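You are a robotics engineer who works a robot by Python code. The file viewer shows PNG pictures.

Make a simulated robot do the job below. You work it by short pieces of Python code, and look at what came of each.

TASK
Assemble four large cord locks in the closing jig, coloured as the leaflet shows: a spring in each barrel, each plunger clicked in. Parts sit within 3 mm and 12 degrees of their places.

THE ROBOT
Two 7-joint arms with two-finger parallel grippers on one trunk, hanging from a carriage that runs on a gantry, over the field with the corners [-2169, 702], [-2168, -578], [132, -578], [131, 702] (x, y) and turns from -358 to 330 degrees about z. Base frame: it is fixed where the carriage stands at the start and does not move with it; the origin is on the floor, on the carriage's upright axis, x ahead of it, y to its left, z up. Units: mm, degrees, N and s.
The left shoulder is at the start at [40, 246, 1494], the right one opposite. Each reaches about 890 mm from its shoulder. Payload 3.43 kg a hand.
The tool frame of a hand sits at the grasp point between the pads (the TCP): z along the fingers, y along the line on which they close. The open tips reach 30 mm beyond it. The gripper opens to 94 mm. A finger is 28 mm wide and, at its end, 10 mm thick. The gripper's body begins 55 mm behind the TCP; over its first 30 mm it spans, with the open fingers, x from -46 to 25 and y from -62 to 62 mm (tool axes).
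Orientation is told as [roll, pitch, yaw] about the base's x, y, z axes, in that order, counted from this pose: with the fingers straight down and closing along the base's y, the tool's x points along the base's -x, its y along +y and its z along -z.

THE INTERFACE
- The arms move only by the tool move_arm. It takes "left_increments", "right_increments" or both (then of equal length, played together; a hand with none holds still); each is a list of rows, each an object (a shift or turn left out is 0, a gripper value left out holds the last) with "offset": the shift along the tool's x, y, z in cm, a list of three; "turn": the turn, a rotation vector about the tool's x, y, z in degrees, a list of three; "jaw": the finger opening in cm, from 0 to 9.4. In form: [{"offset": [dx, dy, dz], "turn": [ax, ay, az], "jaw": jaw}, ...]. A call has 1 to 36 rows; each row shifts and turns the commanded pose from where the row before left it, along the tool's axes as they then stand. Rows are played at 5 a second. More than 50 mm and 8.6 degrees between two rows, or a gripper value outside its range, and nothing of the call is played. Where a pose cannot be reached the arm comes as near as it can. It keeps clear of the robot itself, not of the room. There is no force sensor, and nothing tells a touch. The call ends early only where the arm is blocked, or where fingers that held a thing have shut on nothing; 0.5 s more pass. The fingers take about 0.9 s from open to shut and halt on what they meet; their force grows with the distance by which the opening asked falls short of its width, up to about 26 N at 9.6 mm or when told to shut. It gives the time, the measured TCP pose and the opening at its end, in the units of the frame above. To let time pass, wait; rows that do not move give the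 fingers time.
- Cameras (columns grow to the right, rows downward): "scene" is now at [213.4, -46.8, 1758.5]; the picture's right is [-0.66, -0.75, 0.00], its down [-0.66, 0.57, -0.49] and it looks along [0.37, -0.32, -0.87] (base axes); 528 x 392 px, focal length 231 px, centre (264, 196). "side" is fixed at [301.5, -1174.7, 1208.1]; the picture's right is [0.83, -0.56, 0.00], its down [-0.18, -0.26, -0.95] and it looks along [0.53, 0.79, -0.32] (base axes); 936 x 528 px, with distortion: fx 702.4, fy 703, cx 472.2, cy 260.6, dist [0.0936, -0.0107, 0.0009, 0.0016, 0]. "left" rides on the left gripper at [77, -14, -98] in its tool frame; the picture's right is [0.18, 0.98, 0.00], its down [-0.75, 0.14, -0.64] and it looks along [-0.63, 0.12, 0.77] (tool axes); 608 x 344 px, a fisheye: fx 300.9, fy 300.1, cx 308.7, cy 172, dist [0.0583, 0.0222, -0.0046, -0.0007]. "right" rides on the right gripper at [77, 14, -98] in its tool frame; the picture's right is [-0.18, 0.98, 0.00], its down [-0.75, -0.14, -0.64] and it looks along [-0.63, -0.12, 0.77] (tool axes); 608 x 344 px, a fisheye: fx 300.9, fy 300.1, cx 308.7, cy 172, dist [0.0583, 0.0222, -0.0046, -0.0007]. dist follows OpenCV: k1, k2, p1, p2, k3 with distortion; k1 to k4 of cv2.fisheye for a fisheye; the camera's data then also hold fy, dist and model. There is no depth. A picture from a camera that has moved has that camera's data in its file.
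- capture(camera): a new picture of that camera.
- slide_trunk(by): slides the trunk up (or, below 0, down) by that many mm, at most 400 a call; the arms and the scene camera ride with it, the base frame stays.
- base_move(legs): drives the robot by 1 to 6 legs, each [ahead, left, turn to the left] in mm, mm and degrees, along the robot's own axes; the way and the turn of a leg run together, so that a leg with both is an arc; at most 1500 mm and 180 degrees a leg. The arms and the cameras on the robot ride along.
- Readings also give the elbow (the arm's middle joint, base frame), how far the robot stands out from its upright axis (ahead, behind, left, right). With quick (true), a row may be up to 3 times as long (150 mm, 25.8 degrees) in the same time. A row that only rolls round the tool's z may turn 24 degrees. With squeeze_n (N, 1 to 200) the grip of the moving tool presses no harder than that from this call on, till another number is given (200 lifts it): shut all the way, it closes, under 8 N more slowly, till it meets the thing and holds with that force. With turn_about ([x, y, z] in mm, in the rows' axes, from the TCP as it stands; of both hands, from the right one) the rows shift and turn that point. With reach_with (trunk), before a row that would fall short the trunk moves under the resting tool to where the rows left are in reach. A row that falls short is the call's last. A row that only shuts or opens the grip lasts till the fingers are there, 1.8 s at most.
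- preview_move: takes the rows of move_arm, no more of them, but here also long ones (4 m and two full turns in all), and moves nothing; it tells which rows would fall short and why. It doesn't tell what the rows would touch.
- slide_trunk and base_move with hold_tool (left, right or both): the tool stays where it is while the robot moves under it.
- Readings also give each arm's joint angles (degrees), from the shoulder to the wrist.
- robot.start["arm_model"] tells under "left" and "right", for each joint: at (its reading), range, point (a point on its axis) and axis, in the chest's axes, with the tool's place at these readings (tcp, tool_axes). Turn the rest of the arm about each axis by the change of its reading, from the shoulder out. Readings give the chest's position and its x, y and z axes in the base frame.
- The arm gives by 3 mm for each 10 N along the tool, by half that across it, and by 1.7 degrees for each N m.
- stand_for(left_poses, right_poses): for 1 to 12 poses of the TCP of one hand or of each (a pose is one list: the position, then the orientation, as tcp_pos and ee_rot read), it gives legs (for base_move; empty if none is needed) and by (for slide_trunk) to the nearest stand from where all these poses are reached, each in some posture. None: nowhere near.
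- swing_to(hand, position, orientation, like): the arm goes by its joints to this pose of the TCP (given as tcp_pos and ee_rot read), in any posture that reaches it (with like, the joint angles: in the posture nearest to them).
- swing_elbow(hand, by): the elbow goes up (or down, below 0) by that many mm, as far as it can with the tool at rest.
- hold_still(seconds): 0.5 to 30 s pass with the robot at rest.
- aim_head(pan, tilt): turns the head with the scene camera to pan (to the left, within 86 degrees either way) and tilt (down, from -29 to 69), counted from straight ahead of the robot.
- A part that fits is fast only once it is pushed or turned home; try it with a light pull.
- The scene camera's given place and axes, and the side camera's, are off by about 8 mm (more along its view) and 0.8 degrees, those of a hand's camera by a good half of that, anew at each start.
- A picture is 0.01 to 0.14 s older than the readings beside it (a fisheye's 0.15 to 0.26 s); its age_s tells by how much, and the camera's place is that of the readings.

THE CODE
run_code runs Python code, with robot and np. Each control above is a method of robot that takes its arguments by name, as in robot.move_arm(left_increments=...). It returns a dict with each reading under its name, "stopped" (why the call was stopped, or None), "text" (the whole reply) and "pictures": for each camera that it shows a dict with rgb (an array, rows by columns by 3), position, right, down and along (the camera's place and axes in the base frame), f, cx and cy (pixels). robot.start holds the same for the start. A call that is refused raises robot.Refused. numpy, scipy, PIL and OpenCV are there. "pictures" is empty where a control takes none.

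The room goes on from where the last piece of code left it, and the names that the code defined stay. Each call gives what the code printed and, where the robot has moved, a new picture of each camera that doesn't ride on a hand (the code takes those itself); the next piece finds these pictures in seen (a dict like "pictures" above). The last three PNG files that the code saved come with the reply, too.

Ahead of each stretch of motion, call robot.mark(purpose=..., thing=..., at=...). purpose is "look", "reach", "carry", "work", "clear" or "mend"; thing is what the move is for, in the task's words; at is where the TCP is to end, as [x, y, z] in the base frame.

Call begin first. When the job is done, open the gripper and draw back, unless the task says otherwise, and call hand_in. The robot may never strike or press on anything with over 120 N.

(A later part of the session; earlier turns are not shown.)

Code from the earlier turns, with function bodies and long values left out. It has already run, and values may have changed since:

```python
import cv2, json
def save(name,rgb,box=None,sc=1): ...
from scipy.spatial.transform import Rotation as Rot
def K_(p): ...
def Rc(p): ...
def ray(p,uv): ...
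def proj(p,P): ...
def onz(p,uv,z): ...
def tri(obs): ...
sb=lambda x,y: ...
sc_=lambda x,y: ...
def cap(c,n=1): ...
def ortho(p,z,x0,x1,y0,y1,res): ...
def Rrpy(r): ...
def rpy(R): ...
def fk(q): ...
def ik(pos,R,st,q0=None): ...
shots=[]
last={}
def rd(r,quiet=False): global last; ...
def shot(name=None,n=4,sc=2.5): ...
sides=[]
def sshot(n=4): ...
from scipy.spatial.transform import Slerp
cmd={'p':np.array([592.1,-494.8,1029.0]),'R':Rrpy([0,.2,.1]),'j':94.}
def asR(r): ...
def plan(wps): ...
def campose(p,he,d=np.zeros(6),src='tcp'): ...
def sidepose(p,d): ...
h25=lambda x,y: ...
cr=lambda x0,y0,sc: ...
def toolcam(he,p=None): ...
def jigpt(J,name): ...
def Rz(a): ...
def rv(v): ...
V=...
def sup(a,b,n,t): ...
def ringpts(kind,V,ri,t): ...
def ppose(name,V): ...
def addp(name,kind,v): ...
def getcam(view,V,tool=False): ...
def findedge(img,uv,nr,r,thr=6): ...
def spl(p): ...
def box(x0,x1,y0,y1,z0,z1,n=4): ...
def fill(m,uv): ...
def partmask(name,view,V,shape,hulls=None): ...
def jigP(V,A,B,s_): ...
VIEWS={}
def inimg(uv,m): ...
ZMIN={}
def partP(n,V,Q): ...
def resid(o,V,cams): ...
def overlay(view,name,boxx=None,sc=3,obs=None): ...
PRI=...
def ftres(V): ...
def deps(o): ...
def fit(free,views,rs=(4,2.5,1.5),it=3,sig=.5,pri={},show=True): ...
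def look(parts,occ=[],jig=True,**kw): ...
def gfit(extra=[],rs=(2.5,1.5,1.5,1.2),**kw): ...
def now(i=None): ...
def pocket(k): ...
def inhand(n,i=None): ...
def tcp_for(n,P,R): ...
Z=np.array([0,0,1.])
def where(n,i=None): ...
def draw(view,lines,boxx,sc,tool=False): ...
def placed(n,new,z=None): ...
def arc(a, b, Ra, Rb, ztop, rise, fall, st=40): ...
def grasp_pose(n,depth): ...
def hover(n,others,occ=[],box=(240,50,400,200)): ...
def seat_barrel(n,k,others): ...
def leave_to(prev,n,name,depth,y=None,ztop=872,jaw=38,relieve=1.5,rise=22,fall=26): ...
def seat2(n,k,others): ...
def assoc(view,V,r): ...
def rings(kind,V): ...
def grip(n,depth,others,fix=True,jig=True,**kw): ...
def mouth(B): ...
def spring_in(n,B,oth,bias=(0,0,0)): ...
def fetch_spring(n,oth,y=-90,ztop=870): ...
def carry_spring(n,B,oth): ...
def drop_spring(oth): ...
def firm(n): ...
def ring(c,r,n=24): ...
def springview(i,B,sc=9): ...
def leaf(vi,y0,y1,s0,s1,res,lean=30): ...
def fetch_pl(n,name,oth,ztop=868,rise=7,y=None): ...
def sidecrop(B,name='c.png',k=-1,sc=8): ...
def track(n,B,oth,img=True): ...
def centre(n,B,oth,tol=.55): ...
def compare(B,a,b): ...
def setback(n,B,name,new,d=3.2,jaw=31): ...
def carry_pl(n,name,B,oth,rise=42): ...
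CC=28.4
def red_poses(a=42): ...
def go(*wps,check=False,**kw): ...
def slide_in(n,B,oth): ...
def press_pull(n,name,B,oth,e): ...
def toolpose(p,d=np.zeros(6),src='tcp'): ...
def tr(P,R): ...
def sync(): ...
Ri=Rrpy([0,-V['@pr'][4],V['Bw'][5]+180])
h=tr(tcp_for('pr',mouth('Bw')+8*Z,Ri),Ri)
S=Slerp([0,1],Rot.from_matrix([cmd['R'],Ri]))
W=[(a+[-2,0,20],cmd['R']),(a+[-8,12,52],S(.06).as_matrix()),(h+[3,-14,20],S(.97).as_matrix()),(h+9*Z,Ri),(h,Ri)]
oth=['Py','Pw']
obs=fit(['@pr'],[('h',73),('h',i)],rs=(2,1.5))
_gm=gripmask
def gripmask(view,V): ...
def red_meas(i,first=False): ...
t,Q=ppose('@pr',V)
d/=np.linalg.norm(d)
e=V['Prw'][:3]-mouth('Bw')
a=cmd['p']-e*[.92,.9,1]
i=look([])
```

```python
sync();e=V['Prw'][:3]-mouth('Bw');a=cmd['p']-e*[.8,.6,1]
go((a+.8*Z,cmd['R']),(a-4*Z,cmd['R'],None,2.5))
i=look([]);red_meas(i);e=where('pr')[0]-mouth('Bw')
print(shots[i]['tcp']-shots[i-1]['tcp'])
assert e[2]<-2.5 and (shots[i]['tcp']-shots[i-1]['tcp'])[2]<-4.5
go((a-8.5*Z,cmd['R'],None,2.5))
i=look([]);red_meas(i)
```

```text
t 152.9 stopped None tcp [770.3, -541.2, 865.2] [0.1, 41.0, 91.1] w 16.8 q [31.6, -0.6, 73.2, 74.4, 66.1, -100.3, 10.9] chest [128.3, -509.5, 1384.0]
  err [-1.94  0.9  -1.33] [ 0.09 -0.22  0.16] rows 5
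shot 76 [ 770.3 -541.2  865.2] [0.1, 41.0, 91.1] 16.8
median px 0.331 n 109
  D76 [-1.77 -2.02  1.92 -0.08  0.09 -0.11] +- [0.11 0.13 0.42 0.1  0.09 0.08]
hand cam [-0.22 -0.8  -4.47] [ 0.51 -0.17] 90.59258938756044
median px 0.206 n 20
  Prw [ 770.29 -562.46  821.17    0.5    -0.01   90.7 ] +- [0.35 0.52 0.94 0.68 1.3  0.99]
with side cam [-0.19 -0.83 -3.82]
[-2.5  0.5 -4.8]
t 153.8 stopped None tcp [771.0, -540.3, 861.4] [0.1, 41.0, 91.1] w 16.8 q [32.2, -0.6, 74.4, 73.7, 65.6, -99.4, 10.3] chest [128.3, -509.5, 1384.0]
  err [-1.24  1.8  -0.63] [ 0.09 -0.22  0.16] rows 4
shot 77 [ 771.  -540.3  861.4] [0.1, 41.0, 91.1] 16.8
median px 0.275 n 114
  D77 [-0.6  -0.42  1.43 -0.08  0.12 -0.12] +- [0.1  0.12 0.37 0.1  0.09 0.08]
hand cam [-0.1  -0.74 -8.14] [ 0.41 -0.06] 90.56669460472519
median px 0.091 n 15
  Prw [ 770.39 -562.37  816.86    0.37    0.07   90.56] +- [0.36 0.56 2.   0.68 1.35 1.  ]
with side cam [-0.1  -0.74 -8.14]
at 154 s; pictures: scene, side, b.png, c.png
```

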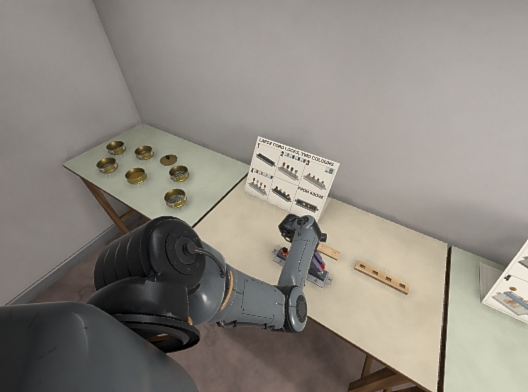

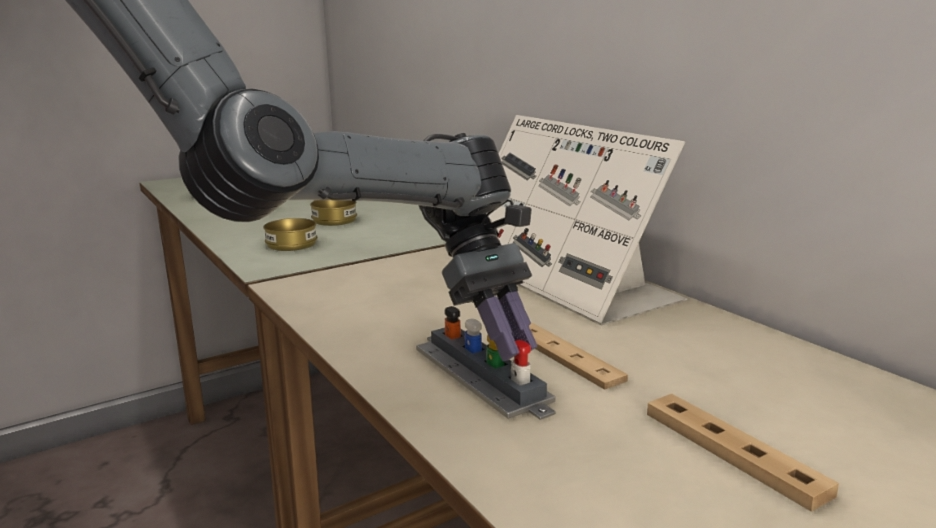

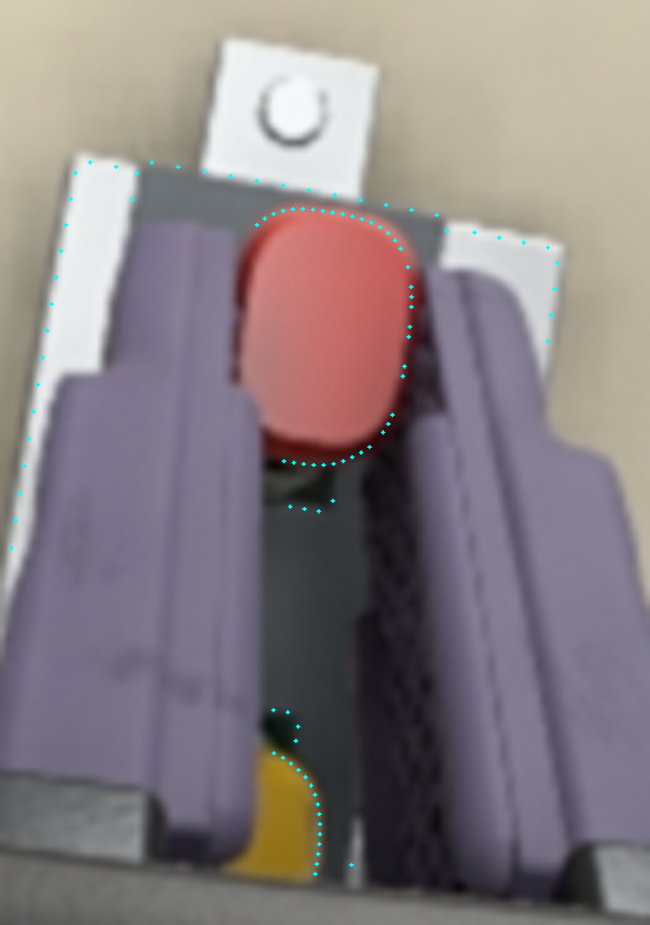

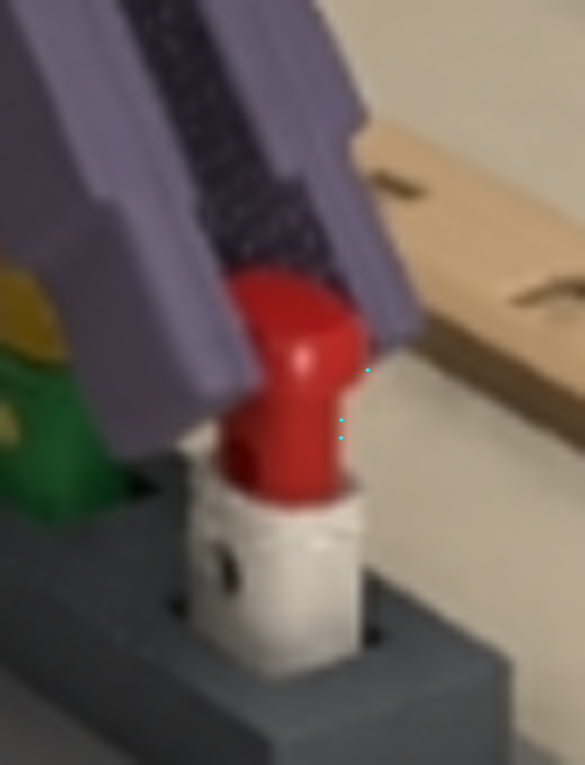

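```python
sync();yv=V['Bw'][5]+180;q=np.array([*mouth('Bw')[:2],868.])
robot.mark(purpose='reach',thing='red plunger',at=(q-5*Z).tolist())
go((cmd['p'],cmd['R'],34),(cmd['p'],cmd['R']),(q+3*Z,yv),(q,yv))
addp('Pr','plu',V['Bw']+[0,0,19,0,0,0]);ZMIN['Pr']=829;PRI['Pr']=(V['Pr'].copy(),np.array([.6,.6,4,1,1,2]))
i=look(['Pr','Py'],occ=['Bw','Bg2']);PRI['D%d'%i]=(np.zeros(6),np.array([1,1,.6,.1,.1,.1]));sv=('s',len(sides)-1);VIEWS[sv]=dict(parts=['Pr'],jig=False,col=True)
obs=fit(['D%d'%i,'Pr'],[('h',i),sv],rs=(5,3,1.5));print(now()[0],rpy(now()[1]))
overlay(('h',i),'b.png',(230,40,410,210),5,obs);overlay(sv,'c.png',(490,310,555,395),9,obs);
```

```text
t 156.6 stopped None tcp [770.7, -559.3, 866.2] [-0.2, 0.0, 91.4] w 34.2 q [14.7, 10.4, 17.4, 74.7, 71.9, -95.3, 54.3] chest [128.3, -509.5, 1384.1]
  err [-1.79  2.32 -1.8 ] [ 0.   -0.2   0.29] rows 11
shot 78 [ 770.7 -559.3  866.2] [-0.2, 0.0, 91.4] 34.2
median px 0.176 n 234
  D78 [-0.44 -1.09  0.11  0.02  0.06  0.03] +- [0.09 0.16 0.17 0.09 0.08 0.05]
  Pr [ 769.83 -561.62  809.24   -0.12   -0.16  -89.18] +- [0.33 0.39 0.3  0.71 0.78 0.76]
[ 769.82 -560.6   866.33] [-0.14  0.   91.51]
at 157 s; pictures: scene, side, b.png, c.png
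```

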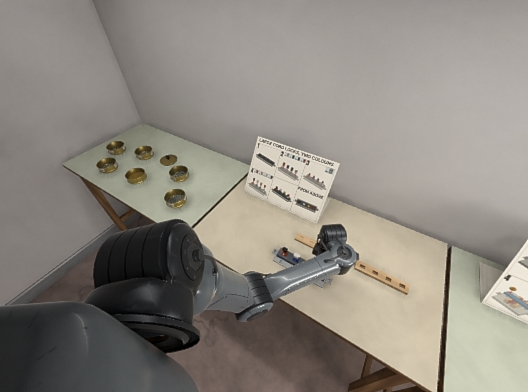

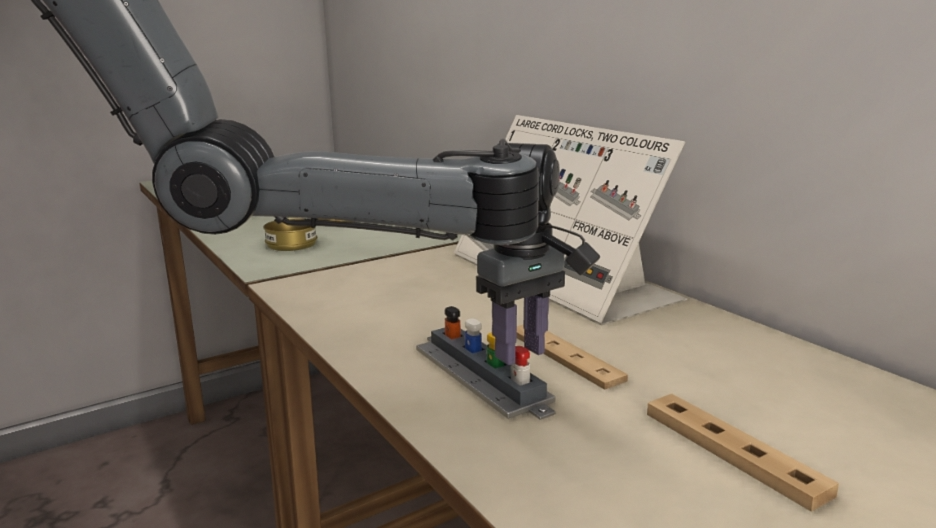

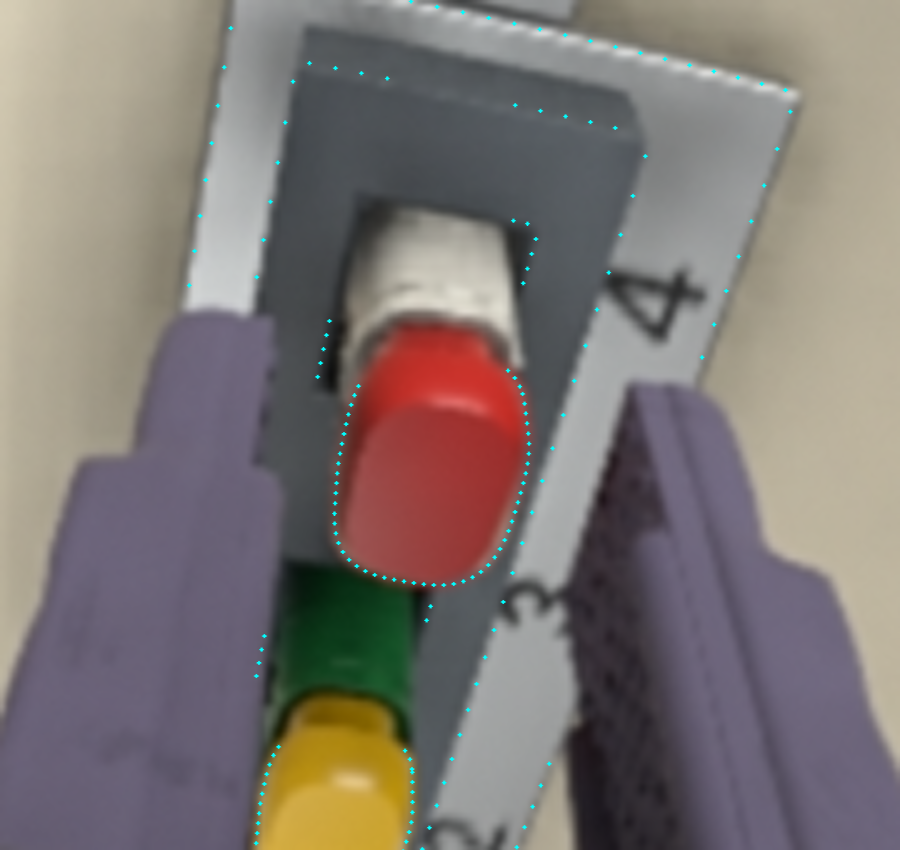

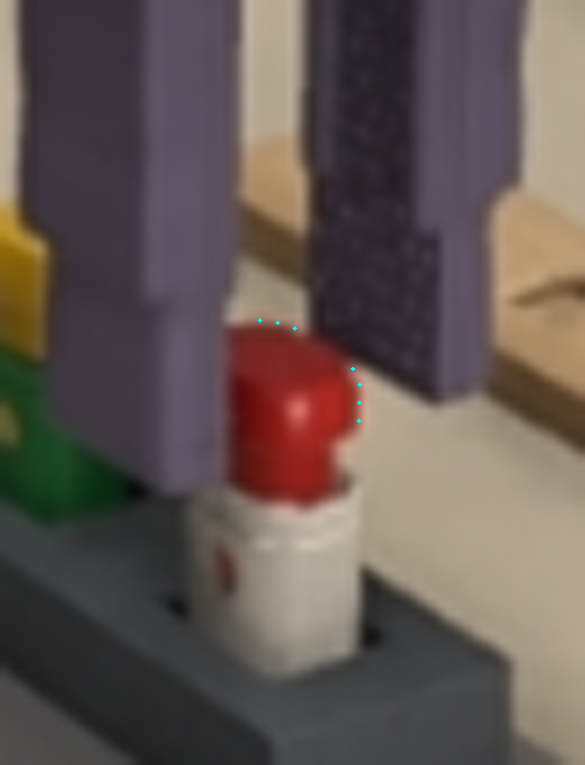

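```python
sync();q=cmd['p']+[0,-.6,-1.8]
go((q,cmd['R']),(q,cmd['R'],0))
assert 16<last['left_gripper_width']<19
oth=['Py']
i=look(oth,occ=['Pr','Bw','Bg2']);PRI['D%d'%i]=PRI['D78'];fit(['D%d'%i],[('h',i)],rs=(4,2,1.5))
T,R=now();v=R.T@(V['Pr'][:3]-T);addp('@pr2','plu',[v[0],0,v[2],0,0,0]);print(V['@pr2'])
e=where('pr2')[0]-mouth('Bw');print(e)
lift=press_pull('pr2','red plunger','Bw',oth,e);print(lift)
```

```text
t 157.9 stopped None tcp [771.9, -559.8, 863.8] [-0.2, 0.0, 91.4] w 16.8 q [15.1, 9.8, 18.1, 74.2, 71.5, -94.5, 54.0] chest [128.3, -509.5, 1384.1]
  err [ 0.07  1.4  -0.73] [ 0.   -0.06 -0.11] rows 4
shot 79 [ 771.9 -559.8  863.8] [-0.2, 0.0, 91.4] 16.8
median px 0.151 n 113
  D79 [-0.82 -1.34  0.85  0.01  0.05  0.01] +- [0.11 0.17 0.28 0.1  0.08 0.06]
[ 0.13  0.   54.93  0.    0.    0.  ]
[  0.33   0.03 -15.75]
t 159.4 stopped None tcp [773.4, -560.9, 862.6] [0.0, 0.2, 91.6] w 17.0 q [15.6, 9.4, 18.9, 73.4, 71.1, -93.8, 53.7] chest [128.7, -509.3, 1384.2]
  err [0.71 0.54 7.68] [-0.18  0.13  0.15] rows 7
shot 80 [ 773.4 -560.9  862.6] [0.0, 0.2, 91.6] 17.0
  stem end - mouth [  1.33  -0.66 -17.53] tilt [0.06 0.13] give [ 1.18 -0.58  7.47]
t 160.7 stopped None tcp [772.5, -560.9, 865.9] [-0.4, 0.1, 91.5] w 17.0 q [15.0, 10.1, 17.7, 74.3, 71.7, -94.9, 54.1] chest [128.3, -509.5, 1384.1]
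  err [-0.19  0.54  0.21] [-0.07 -0.26  0.05] rows 6
shot 81 [ 772.5 -560.9  865.9] [-0.4, 0.1, 91.5] 17.0
  stem end - mouth [  0.83  -0.23 -14.7 ] tilt [-0.24  0.14] give [ 0.4  -0.14 -0.47]
2.829130325582355
at 161 s; pictures: scene, side, b.png, c.png
```

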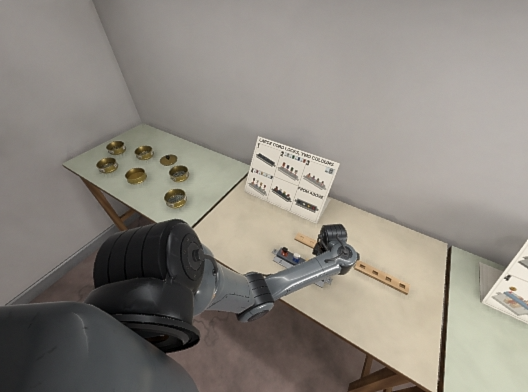

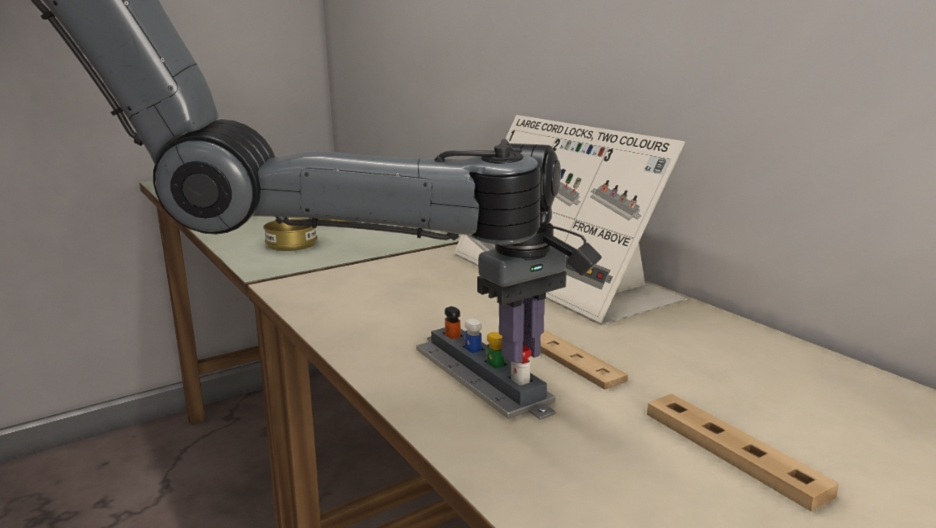

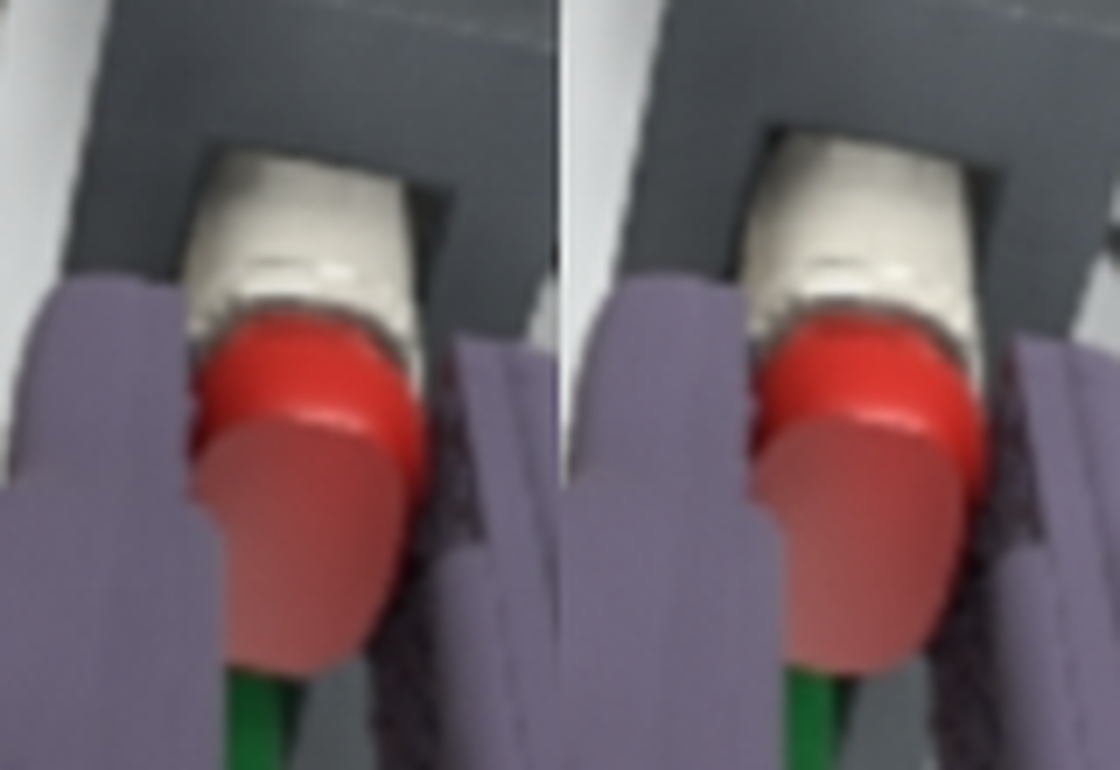

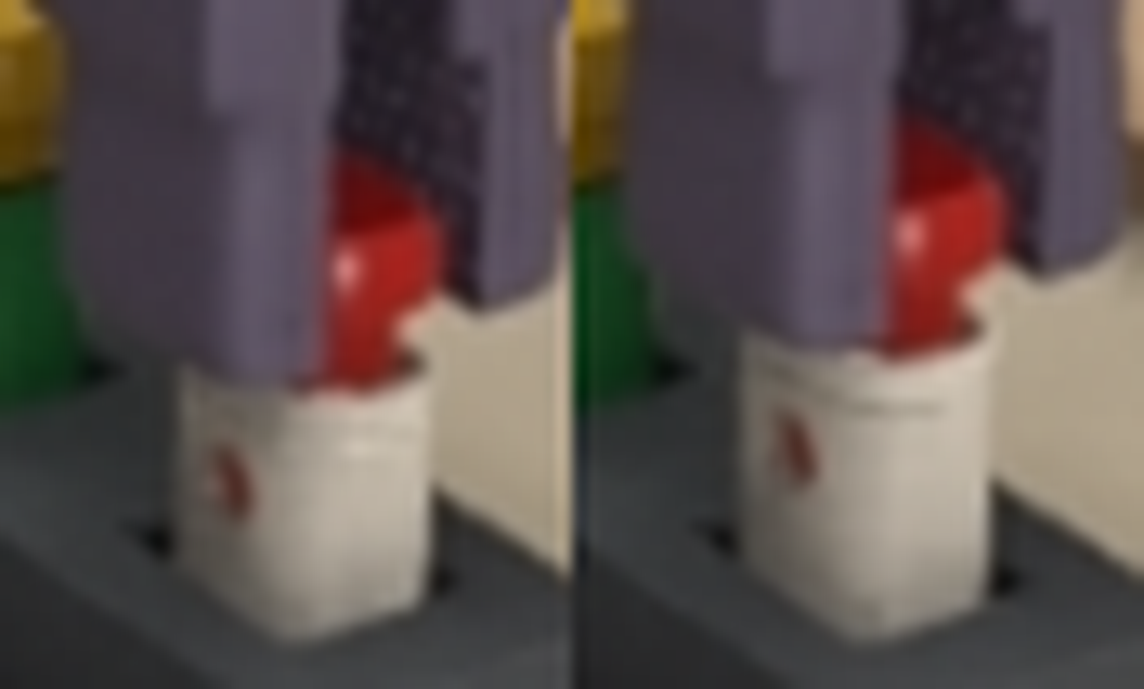

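```python
a=cmd['p']+[-.7,0,-3.2]
robot.mark(purpose='work',thing='red plunger',at=a.tolist())
go((a,cmd['R'],None,1.7),settle=0)
end=np.array([765,-640,965.])
robot.mark(purpose='clear',thing='red plunger',at=end.tolist())
go((a,cmd['R'],40),(a,cmd['R']),(a+22*Z,cmd['R'],None,12),(end,cmd['R'],94),settle=4)
Bn=[];Pn=[]
for k in range(1,5):
    b,p='FB%d'%k,'FP%d'%k;Bn.append(b);Pn.append(p)
    addp(b,'bar',[*pocket(k)[:2],788.9,0,0,-90]);addp(p,'plu',[*pocket(k)[:2],807.2,0,0,-90]);ZMIN[b]=806;ZMIN[p]=829
    PRI[p]=(V[p].copy(),np.array([2,2,3,.5,.5,5]))
i=look(Pn,occ=Bn,col=True);PRI['D%d'%i]=PRI['D78'];sv=('s',len(sides)-1);VIEWS[sv]=dict(parts=Pn,jig=False)
obs=fit(['D%d'%i]+Pn,[('h',i),sv],rs=(4,2,1.3),show=False)
for k,p in enumerate(Pn): print(k+1,V[p][:2]-pocket(k+1)[:2],'cap top over jig',round(V[p][2]+32.8-V['jig'][2],1),V[p][3:])
save('a.png',shots[i]['rgb'],(200,60,420,260),5);save('b.png',sides[-1]['rgb'],(405,290,575,425),8)
```

```text
t 161.5 stopped None tcp [772.0, -560.8, 863.2] [-0.6, 0.1, 91.5] w 17.0 q [15.0, 9.4, 18.6, 74.4, 71.4, -93.8, 53.7] chest [128.7, -509.6, 1384.1]
  err [0.01 0.64 0.71] [-0.07 -0.46  0.05] rows 2
t 164.4 stopped None tcp [766.6, -640.2, 965.3] [-0.4, -0.1, 91.6] w 93.8 q [16.9, 21.1, -1.9, 85.9, 58.6, -114.2, 84.8] chest [127.4, -509.4, 1385.0]
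  err [-0.4 -0.2  0.3] [ 0.13 -0.26  0.15] rows 12
shot 82 [ 766.6 -640.2  965.3] [-0.4, -0.1, 91.6] 93.8
1 [-0.38  0.47] cap top over jig 38.4 [  0.03  -0.02 -91.29]
2 [-0.32  0.09] cap top over jig 37.9 [  0.04  -0.02 -88.65]
3 [-0.35  0.75] cap top over jig 38.0 [  0.03  -0.02 -90.23]
4 [-0.36  0.51] cap top over jig 38.2 [  0.04  -0.04 -89.74]
at 164 s; pictures: scene, side, a.png, b.png
```

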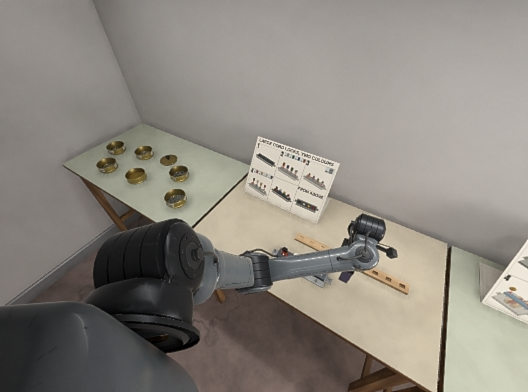

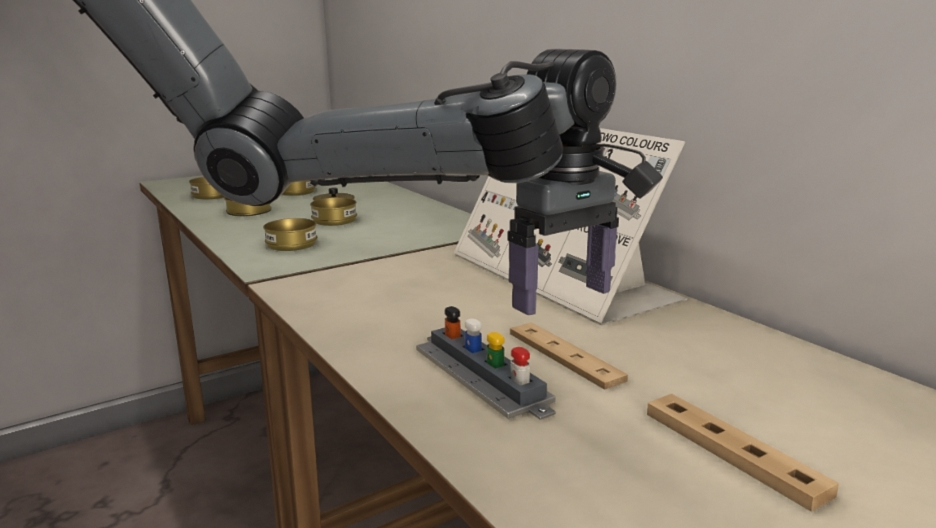

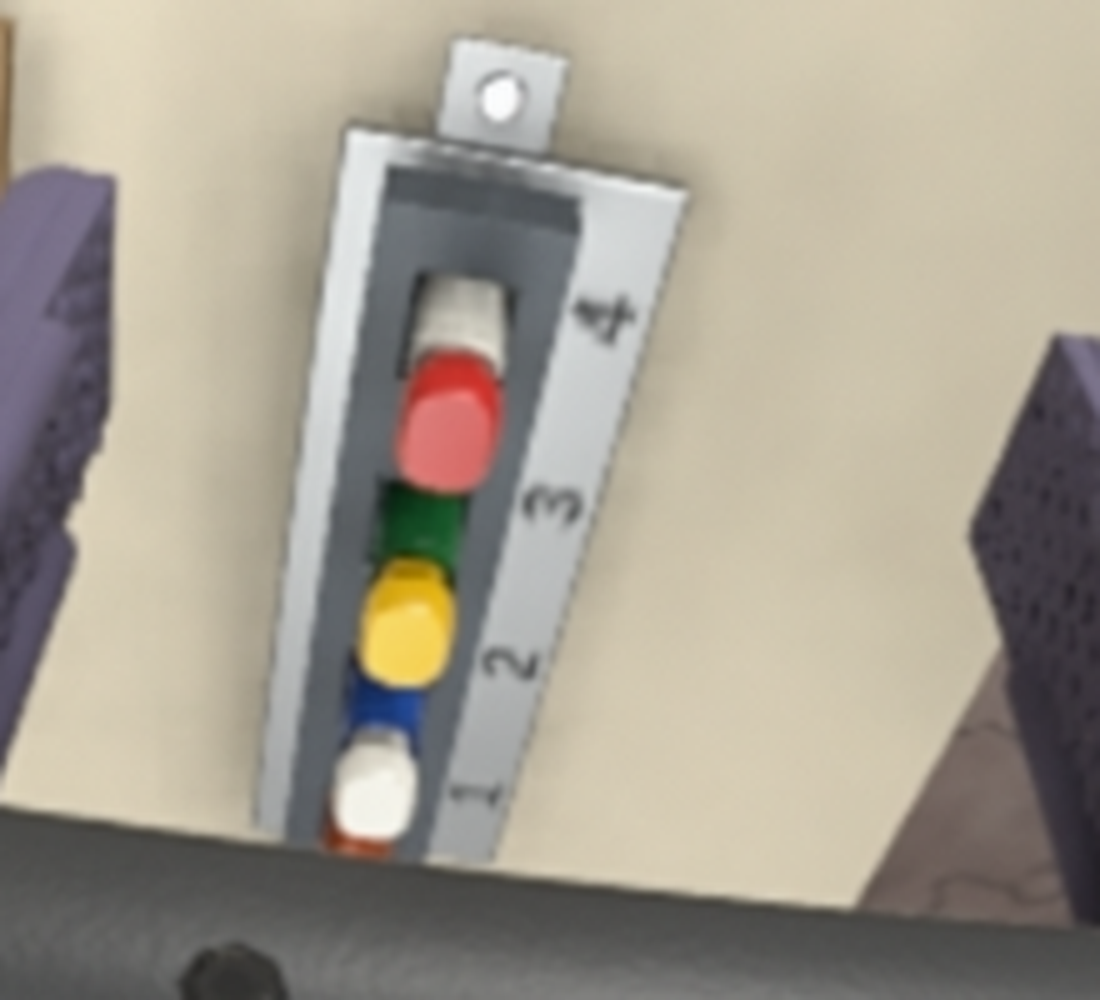

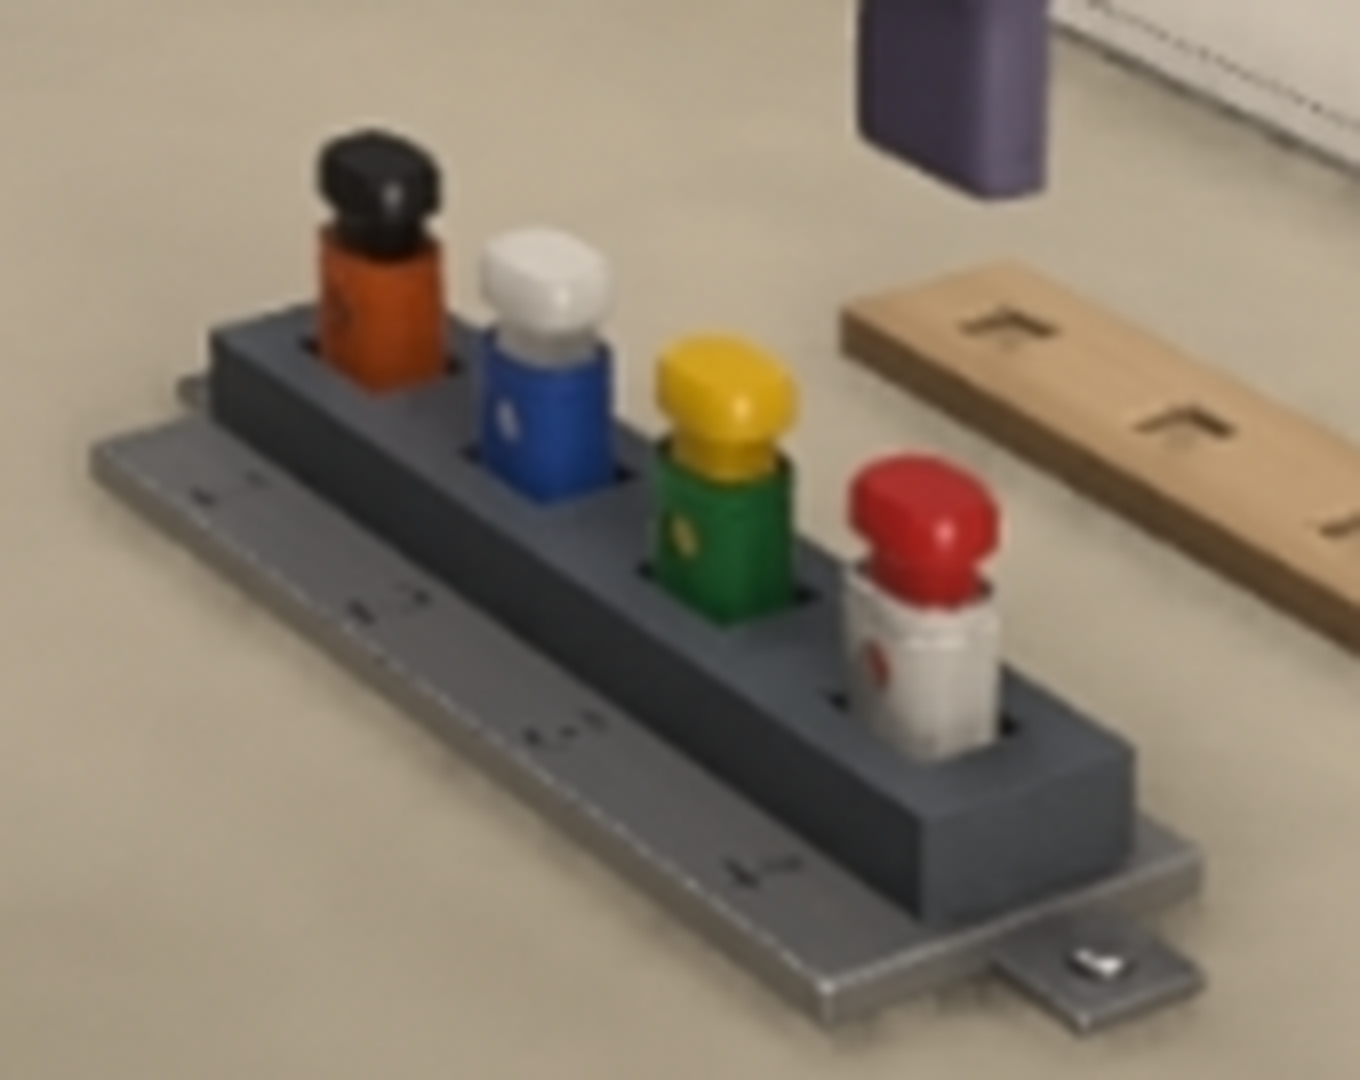

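Request:
hand_in()

```text
Handed in.
```

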